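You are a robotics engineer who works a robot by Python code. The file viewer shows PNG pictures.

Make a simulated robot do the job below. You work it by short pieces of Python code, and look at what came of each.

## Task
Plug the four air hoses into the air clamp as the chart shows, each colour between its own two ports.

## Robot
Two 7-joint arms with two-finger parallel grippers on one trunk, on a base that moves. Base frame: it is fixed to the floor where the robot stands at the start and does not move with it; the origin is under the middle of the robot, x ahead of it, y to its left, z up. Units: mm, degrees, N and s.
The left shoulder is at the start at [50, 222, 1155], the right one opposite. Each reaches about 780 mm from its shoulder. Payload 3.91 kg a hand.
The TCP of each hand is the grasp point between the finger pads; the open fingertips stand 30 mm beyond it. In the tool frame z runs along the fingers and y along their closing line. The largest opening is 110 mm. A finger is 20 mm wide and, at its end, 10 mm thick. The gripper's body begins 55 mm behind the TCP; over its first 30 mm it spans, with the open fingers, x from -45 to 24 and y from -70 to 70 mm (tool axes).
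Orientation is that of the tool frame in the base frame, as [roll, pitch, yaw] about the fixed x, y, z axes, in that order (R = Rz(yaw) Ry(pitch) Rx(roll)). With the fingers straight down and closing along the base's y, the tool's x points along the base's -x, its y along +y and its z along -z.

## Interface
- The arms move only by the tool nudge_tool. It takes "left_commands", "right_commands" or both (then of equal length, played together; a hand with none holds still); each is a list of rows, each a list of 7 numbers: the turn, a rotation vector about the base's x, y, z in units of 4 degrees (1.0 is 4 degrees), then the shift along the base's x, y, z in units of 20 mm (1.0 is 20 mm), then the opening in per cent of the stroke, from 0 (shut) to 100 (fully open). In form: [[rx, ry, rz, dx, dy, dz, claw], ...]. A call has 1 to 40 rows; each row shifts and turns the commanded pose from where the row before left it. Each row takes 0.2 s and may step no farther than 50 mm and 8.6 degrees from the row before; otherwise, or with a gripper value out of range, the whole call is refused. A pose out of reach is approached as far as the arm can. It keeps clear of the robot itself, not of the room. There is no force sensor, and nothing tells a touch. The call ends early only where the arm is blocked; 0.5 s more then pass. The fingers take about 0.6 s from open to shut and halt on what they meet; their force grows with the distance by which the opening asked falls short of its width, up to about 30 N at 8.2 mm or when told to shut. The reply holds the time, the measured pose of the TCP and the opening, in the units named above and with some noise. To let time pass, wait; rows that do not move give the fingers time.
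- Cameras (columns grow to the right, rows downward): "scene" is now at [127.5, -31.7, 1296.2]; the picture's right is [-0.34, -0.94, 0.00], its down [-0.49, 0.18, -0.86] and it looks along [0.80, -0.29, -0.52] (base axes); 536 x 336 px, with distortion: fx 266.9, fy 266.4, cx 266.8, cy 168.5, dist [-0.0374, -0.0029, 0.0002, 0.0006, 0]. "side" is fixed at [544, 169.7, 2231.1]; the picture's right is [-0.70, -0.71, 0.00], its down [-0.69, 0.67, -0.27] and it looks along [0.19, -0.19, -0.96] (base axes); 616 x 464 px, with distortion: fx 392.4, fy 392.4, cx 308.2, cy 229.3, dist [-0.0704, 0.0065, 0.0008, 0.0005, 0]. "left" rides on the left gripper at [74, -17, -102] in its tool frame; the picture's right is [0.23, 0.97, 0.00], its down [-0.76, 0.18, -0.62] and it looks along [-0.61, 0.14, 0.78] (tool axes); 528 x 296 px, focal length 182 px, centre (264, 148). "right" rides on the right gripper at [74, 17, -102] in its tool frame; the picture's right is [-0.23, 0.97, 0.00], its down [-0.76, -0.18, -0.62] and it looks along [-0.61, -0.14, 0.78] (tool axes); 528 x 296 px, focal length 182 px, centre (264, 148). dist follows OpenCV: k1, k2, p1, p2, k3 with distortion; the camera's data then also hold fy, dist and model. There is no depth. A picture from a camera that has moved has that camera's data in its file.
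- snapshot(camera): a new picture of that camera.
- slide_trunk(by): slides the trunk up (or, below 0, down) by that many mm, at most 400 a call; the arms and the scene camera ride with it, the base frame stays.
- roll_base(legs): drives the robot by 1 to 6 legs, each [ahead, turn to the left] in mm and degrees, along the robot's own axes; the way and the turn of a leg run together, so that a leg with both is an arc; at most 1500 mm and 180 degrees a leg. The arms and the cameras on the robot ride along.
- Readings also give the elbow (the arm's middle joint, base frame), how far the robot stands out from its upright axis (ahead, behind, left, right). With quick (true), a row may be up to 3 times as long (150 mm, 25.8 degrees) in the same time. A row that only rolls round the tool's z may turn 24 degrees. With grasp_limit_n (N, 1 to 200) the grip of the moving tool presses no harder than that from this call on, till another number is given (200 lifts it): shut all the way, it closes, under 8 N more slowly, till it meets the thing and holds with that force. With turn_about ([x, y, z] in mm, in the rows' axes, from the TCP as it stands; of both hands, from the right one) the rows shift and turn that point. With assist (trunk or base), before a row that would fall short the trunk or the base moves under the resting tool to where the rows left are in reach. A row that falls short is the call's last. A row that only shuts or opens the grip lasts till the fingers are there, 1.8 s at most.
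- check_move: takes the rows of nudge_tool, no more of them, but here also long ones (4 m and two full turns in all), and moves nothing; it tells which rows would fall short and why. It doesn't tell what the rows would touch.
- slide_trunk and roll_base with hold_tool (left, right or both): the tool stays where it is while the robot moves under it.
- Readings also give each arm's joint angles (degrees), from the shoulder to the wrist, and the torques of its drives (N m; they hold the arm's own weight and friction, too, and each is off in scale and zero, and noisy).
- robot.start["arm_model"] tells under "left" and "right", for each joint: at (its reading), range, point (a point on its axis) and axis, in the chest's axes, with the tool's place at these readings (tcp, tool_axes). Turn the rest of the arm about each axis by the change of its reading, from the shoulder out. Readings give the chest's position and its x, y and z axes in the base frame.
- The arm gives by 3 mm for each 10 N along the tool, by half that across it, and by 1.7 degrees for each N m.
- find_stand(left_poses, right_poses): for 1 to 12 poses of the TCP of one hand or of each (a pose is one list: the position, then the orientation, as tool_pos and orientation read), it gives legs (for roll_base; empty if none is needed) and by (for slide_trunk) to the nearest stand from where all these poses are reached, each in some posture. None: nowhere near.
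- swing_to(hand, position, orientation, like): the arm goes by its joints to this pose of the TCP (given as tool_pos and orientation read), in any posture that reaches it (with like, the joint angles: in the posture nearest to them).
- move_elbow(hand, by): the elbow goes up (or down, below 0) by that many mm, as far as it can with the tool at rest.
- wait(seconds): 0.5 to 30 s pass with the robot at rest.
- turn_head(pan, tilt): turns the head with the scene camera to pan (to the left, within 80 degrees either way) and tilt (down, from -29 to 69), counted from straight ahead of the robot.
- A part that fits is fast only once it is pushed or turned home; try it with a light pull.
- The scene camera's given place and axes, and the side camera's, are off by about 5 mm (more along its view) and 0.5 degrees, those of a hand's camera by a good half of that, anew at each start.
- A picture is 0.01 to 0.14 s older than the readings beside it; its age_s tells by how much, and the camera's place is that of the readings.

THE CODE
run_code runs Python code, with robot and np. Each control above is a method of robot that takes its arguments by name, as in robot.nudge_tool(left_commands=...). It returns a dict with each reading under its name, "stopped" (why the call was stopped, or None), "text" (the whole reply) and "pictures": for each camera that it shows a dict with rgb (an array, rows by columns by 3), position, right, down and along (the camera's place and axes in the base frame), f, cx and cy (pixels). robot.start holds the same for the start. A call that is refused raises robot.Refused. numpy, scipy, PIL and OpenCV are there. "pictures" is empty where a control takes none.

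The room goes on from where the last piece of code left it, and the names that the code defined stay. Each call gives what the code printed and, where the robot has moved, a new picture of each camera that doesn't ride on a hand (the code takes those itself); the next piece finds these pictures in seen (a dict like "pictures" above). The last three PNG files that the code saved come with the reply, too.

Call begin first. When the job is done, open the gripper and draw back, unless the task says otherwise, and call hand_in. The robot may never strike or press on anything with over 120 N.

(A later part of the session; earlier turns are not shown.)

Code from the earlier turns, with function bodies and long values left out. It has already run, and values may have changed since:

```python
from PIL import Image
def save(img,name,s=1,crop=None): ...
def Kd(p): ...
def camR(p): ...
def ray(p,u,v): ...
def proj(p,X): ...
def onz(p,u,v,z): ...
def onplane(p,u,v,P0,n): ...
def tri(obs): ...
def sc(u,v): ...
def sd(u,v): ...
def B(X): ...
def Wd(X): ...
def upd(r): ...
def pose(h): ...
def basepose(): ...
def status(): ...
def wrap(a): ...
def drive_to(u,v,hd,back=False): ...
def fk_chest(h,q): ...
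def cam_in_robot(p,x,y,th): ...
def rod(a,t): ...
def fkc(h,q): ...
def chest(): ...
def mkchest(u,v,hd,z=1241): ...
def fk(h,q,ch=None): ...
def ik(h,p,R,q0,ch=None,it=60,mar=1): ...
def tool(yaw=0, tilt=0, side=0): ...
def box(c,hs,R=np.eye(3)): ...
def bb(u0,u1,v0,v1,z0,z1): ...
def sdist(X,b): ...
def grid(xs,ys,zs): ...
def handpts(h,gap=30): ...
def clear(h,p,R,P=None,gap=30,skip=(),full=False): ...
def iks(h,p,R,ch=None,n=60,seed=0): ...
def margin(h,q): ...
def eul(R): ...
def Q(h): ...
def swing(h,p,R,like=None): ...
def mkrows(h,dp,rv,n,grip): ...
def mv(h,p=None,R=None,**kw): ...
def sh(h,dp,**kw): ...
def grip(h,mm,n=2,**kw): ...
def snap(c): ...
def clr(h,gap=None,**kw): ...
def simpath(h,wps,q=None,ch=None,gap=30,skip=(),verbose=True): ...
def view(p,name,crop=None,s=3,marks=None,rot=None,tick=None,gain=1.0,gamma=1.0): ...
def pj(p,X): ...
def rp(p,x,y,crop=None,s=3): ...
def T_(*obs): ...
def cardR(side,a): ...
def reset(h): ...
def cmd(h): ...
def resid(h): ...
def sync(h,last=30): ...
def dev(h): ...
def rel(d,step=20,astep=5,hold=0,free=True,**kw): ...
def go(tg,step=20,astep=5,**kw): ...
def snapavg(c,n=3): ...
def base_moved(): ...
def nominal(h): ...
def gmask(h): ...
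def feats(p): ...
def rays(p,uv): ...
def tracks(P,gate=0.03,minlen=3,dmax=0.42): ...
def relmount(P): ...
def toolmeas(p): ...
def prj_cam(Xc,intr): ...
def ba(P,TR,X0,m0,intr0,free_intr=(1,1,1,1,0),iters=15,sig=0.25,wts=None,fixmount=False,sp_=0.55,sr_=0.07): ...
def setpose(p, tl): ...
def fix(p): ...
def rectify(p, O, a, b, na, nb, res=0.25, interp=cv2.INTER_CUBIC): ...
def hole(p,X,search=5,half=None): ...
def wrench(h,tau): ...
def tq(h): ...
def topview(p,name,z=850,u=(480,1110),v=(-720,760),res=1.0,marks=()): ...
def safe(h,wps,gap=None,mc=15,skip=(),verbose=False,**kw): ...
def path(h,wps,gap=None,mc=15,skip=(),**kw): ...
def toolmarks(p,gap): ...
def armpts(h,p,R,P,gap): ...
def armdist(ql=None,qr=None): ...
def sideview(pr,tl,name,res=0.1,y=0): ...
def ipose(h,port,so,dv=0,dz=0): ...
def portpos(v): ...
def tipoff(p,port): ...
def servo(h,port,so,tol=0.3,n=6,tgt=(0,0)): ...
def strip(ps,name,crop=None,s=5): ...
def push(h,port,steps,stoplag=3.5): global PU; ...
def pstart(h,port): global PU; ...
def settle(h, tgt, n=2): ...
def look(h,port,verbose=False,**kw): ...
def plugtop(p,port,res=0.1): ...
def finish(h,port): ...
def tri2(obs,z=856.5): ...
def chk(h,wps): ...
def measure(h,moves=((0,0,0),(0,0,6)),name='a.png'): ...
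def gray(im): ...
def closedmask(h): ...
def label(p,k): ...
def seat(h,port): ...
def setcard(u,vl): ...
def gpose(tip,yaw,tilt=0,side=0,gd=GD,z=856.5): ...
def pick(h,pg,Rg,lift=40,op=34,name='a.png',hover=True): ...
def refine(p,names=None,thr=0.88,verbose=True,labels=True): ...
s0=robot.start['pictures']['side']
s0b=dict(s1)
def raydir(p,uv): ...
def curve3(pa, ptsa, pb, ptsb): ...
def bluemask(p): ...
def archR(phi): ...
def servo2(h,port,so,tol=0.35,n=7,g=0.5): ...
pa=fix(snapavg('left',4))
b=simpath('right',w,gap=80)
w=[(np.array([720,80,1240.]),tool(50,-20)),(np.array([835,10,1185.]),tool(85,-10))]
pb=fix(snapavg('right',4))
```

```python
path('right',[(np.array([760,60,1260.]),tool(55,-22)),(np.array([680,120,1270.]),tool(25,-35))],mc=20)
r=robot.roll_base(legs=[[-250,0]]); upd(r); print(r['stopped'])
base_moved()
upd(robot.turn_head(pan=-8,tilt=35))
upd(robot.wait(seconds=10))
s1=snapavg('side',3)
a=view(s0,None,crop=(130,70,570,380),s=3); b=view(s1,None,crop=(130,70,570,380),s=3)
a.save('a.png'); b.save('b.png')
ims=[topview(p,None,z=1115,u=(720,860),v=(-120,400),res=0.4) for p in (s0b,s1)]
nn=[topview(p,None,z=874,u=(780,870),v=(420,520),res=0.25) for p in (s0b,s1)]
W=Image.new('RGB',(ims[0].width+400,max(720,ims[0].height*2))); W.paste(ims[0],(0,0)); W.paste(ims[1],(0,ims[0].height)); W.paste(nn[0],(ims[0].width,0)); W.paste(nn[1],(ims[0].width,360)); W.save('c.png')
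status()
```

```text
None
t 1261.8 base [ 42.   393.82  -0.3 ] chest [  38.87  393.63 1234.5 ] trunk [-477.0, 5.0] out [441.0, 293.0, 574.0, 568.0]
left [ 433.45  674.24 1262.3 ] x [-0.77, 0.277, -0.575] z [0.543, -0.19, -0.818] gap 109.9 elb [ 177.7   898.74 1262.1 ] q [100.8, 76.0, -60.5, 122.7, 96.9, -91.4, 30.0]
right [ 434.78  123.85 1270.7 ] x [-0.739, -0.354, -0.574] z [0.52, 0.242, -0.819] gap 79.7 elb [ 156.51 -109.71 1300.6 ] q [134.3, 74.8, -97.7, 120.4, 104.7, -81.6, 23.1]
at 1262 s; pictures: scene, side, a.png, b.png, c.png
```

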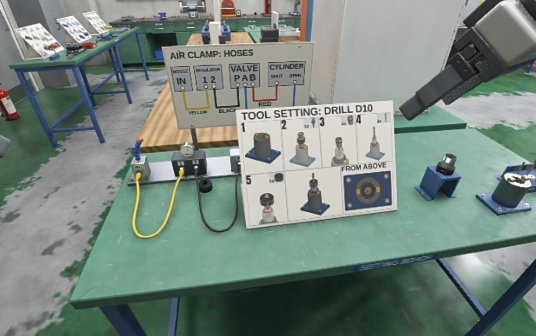

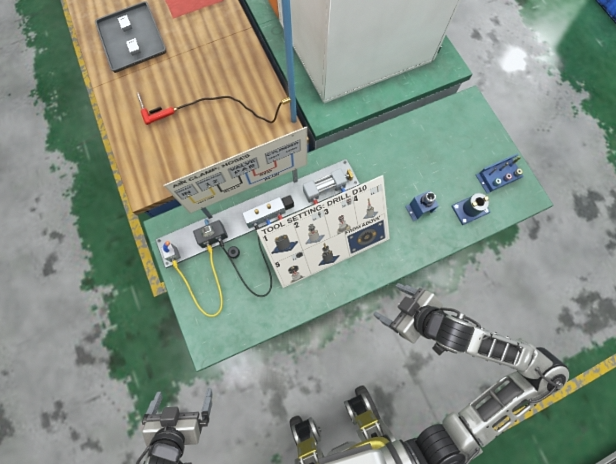

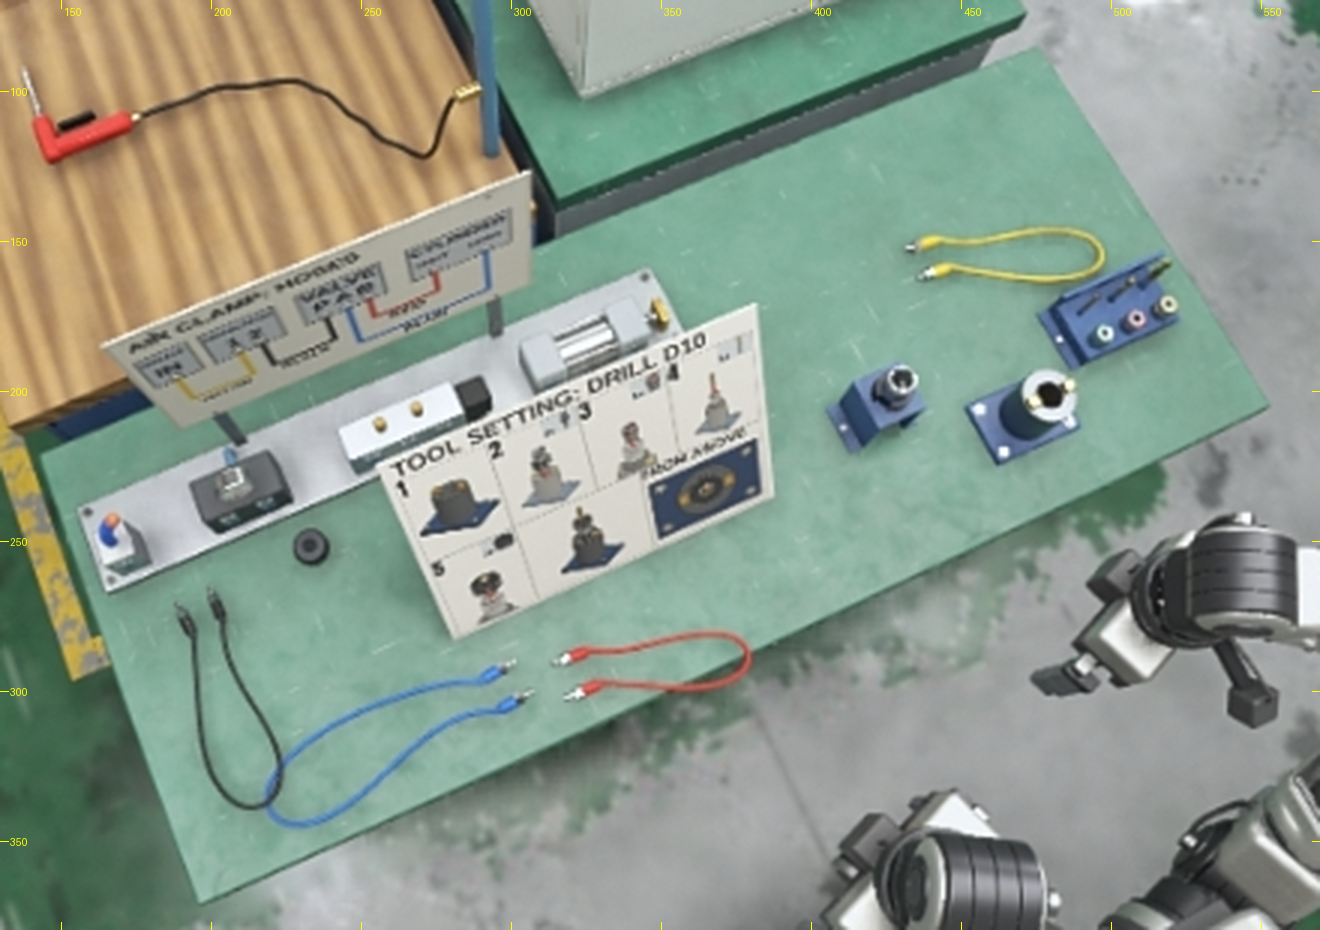

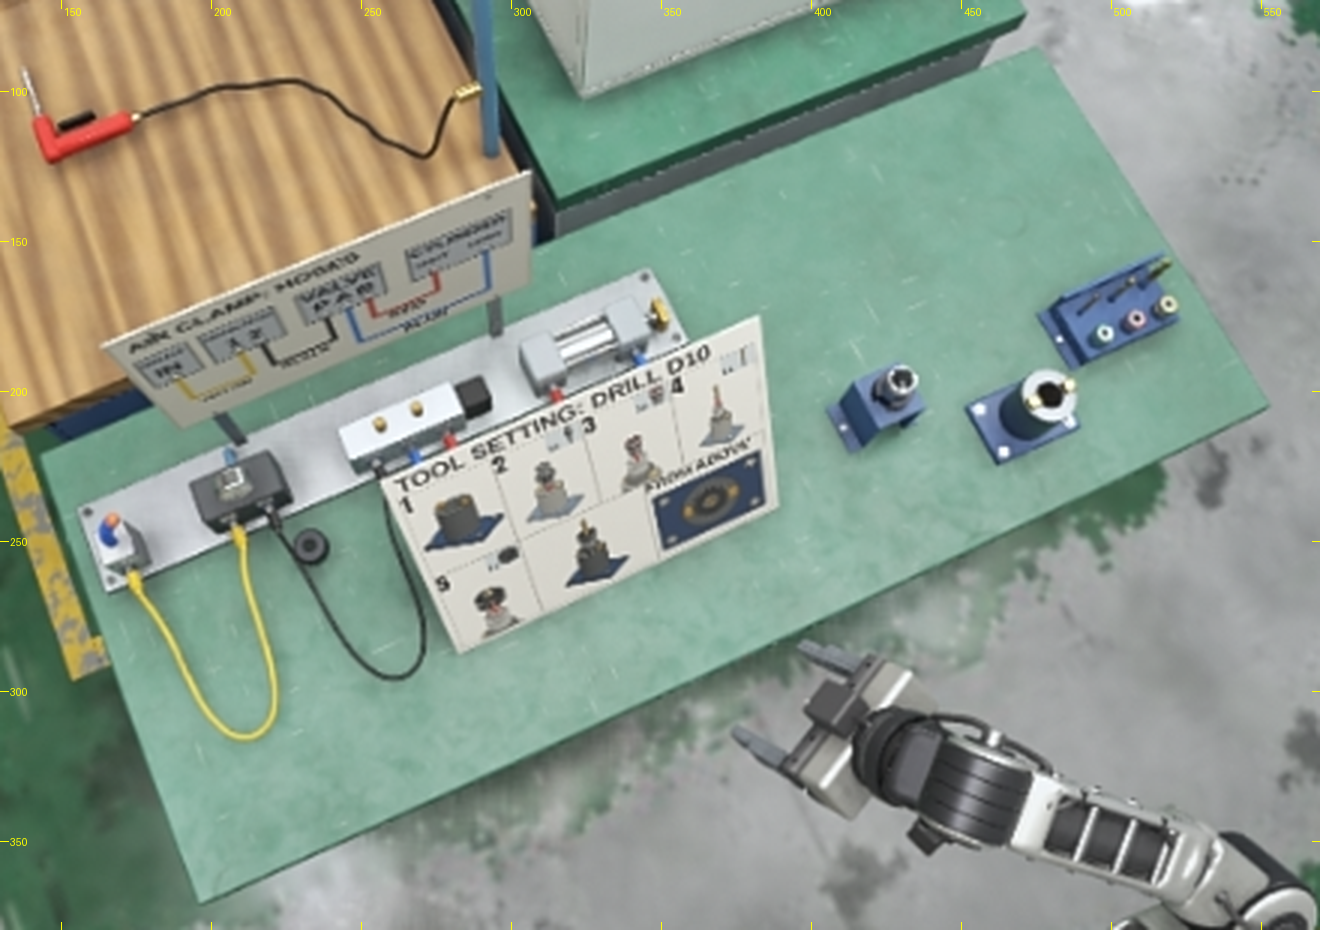

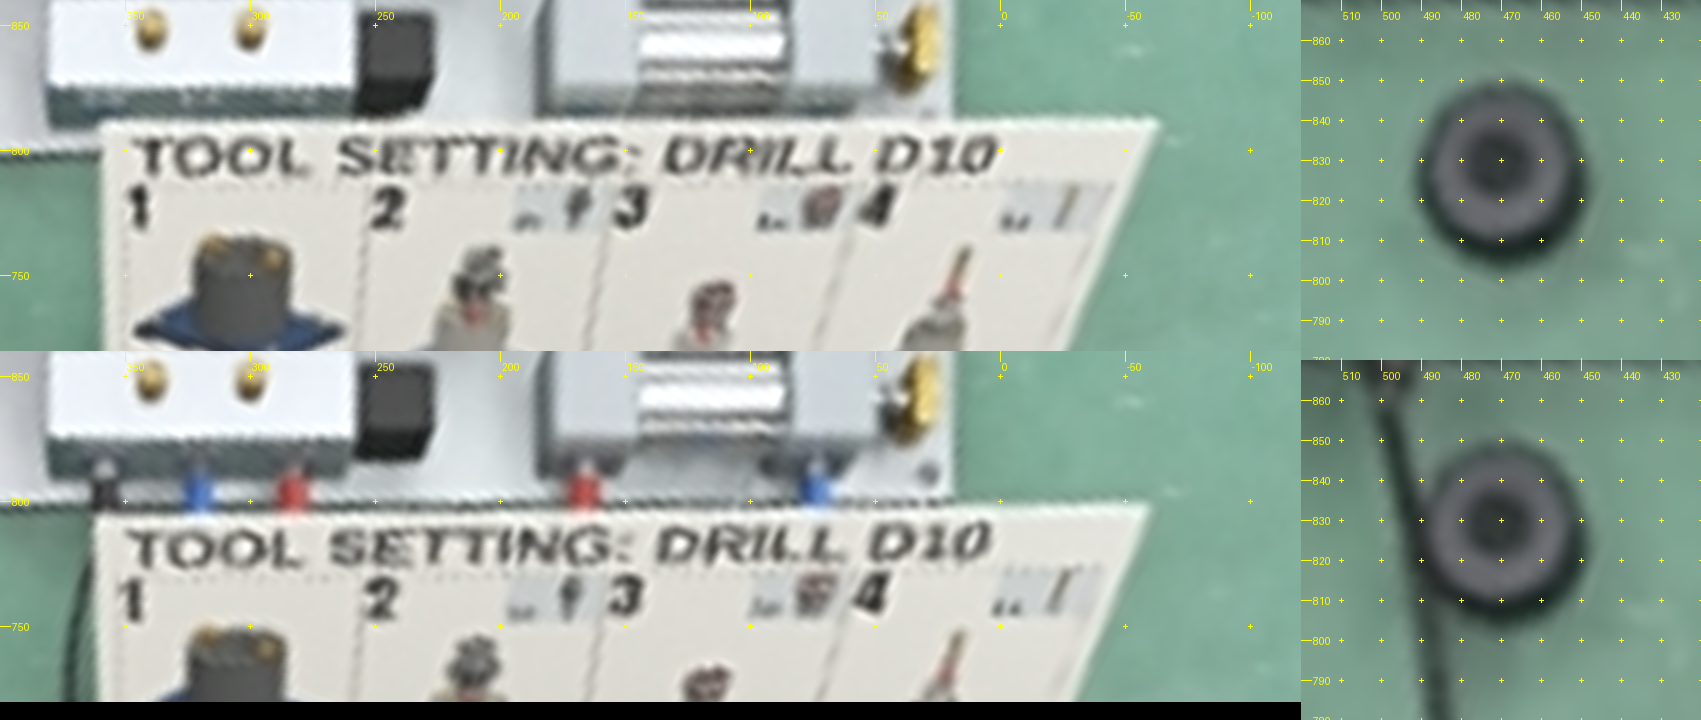

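```python
grip('right',110,n=2)
view(snap('scene'),'a.png',crop=(110,30,410,250),s=4)
status()
```

```text
t 1262.5 base [ 42.   393.82  -0.3 ] chest [  38.87  393.63 1234.5 ] trunk [-477.0, 5.0] out [448.0, 293.0, 574.0, 568.0]
left [ 433.45  674.24 1262.3 ] x [-0.77, 0.277, -0.575] z [0.543, -0.19, -0.818] gap 109.9 elb [ 177.7   898.74 1262.1 ] q [100.8, 76.0, -60.5, 122.7, 96.9, -91.4, 30.0]
right [ 434.78  123.85 1270.7 ] x [-0.739, -0.354, -0.574] z [0.52, 0.242, -0.819] gap 109.5 elb [ 156.51 -109.71 1300.6 ] q [134.3, 74.8, -97.7, 120.4, 104.7, -81.6, 23.1]
at 1263 s; pictures: scene, side, a.png
```

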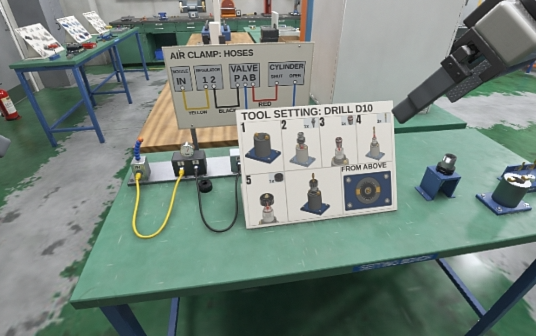

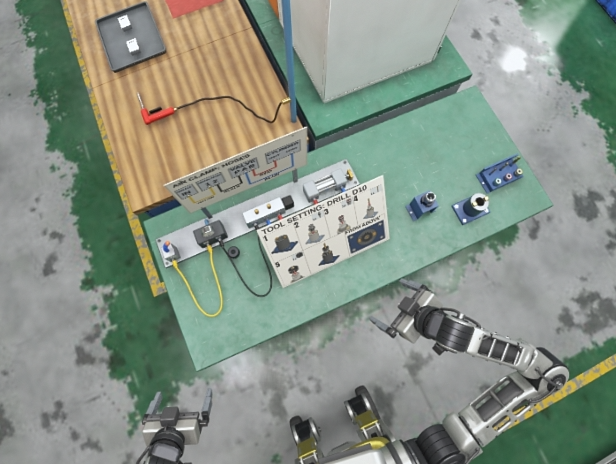

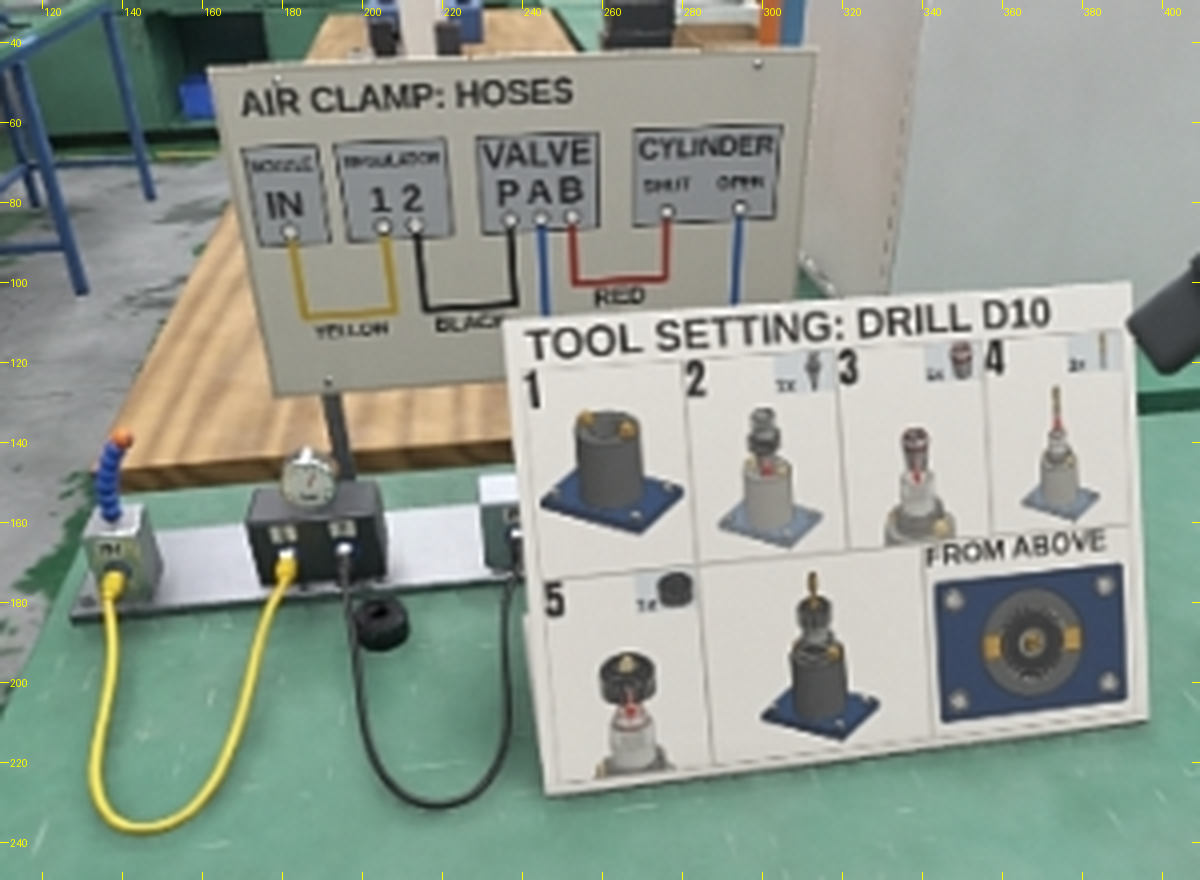

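Request:
hand_in()

```text
Handed in.
```

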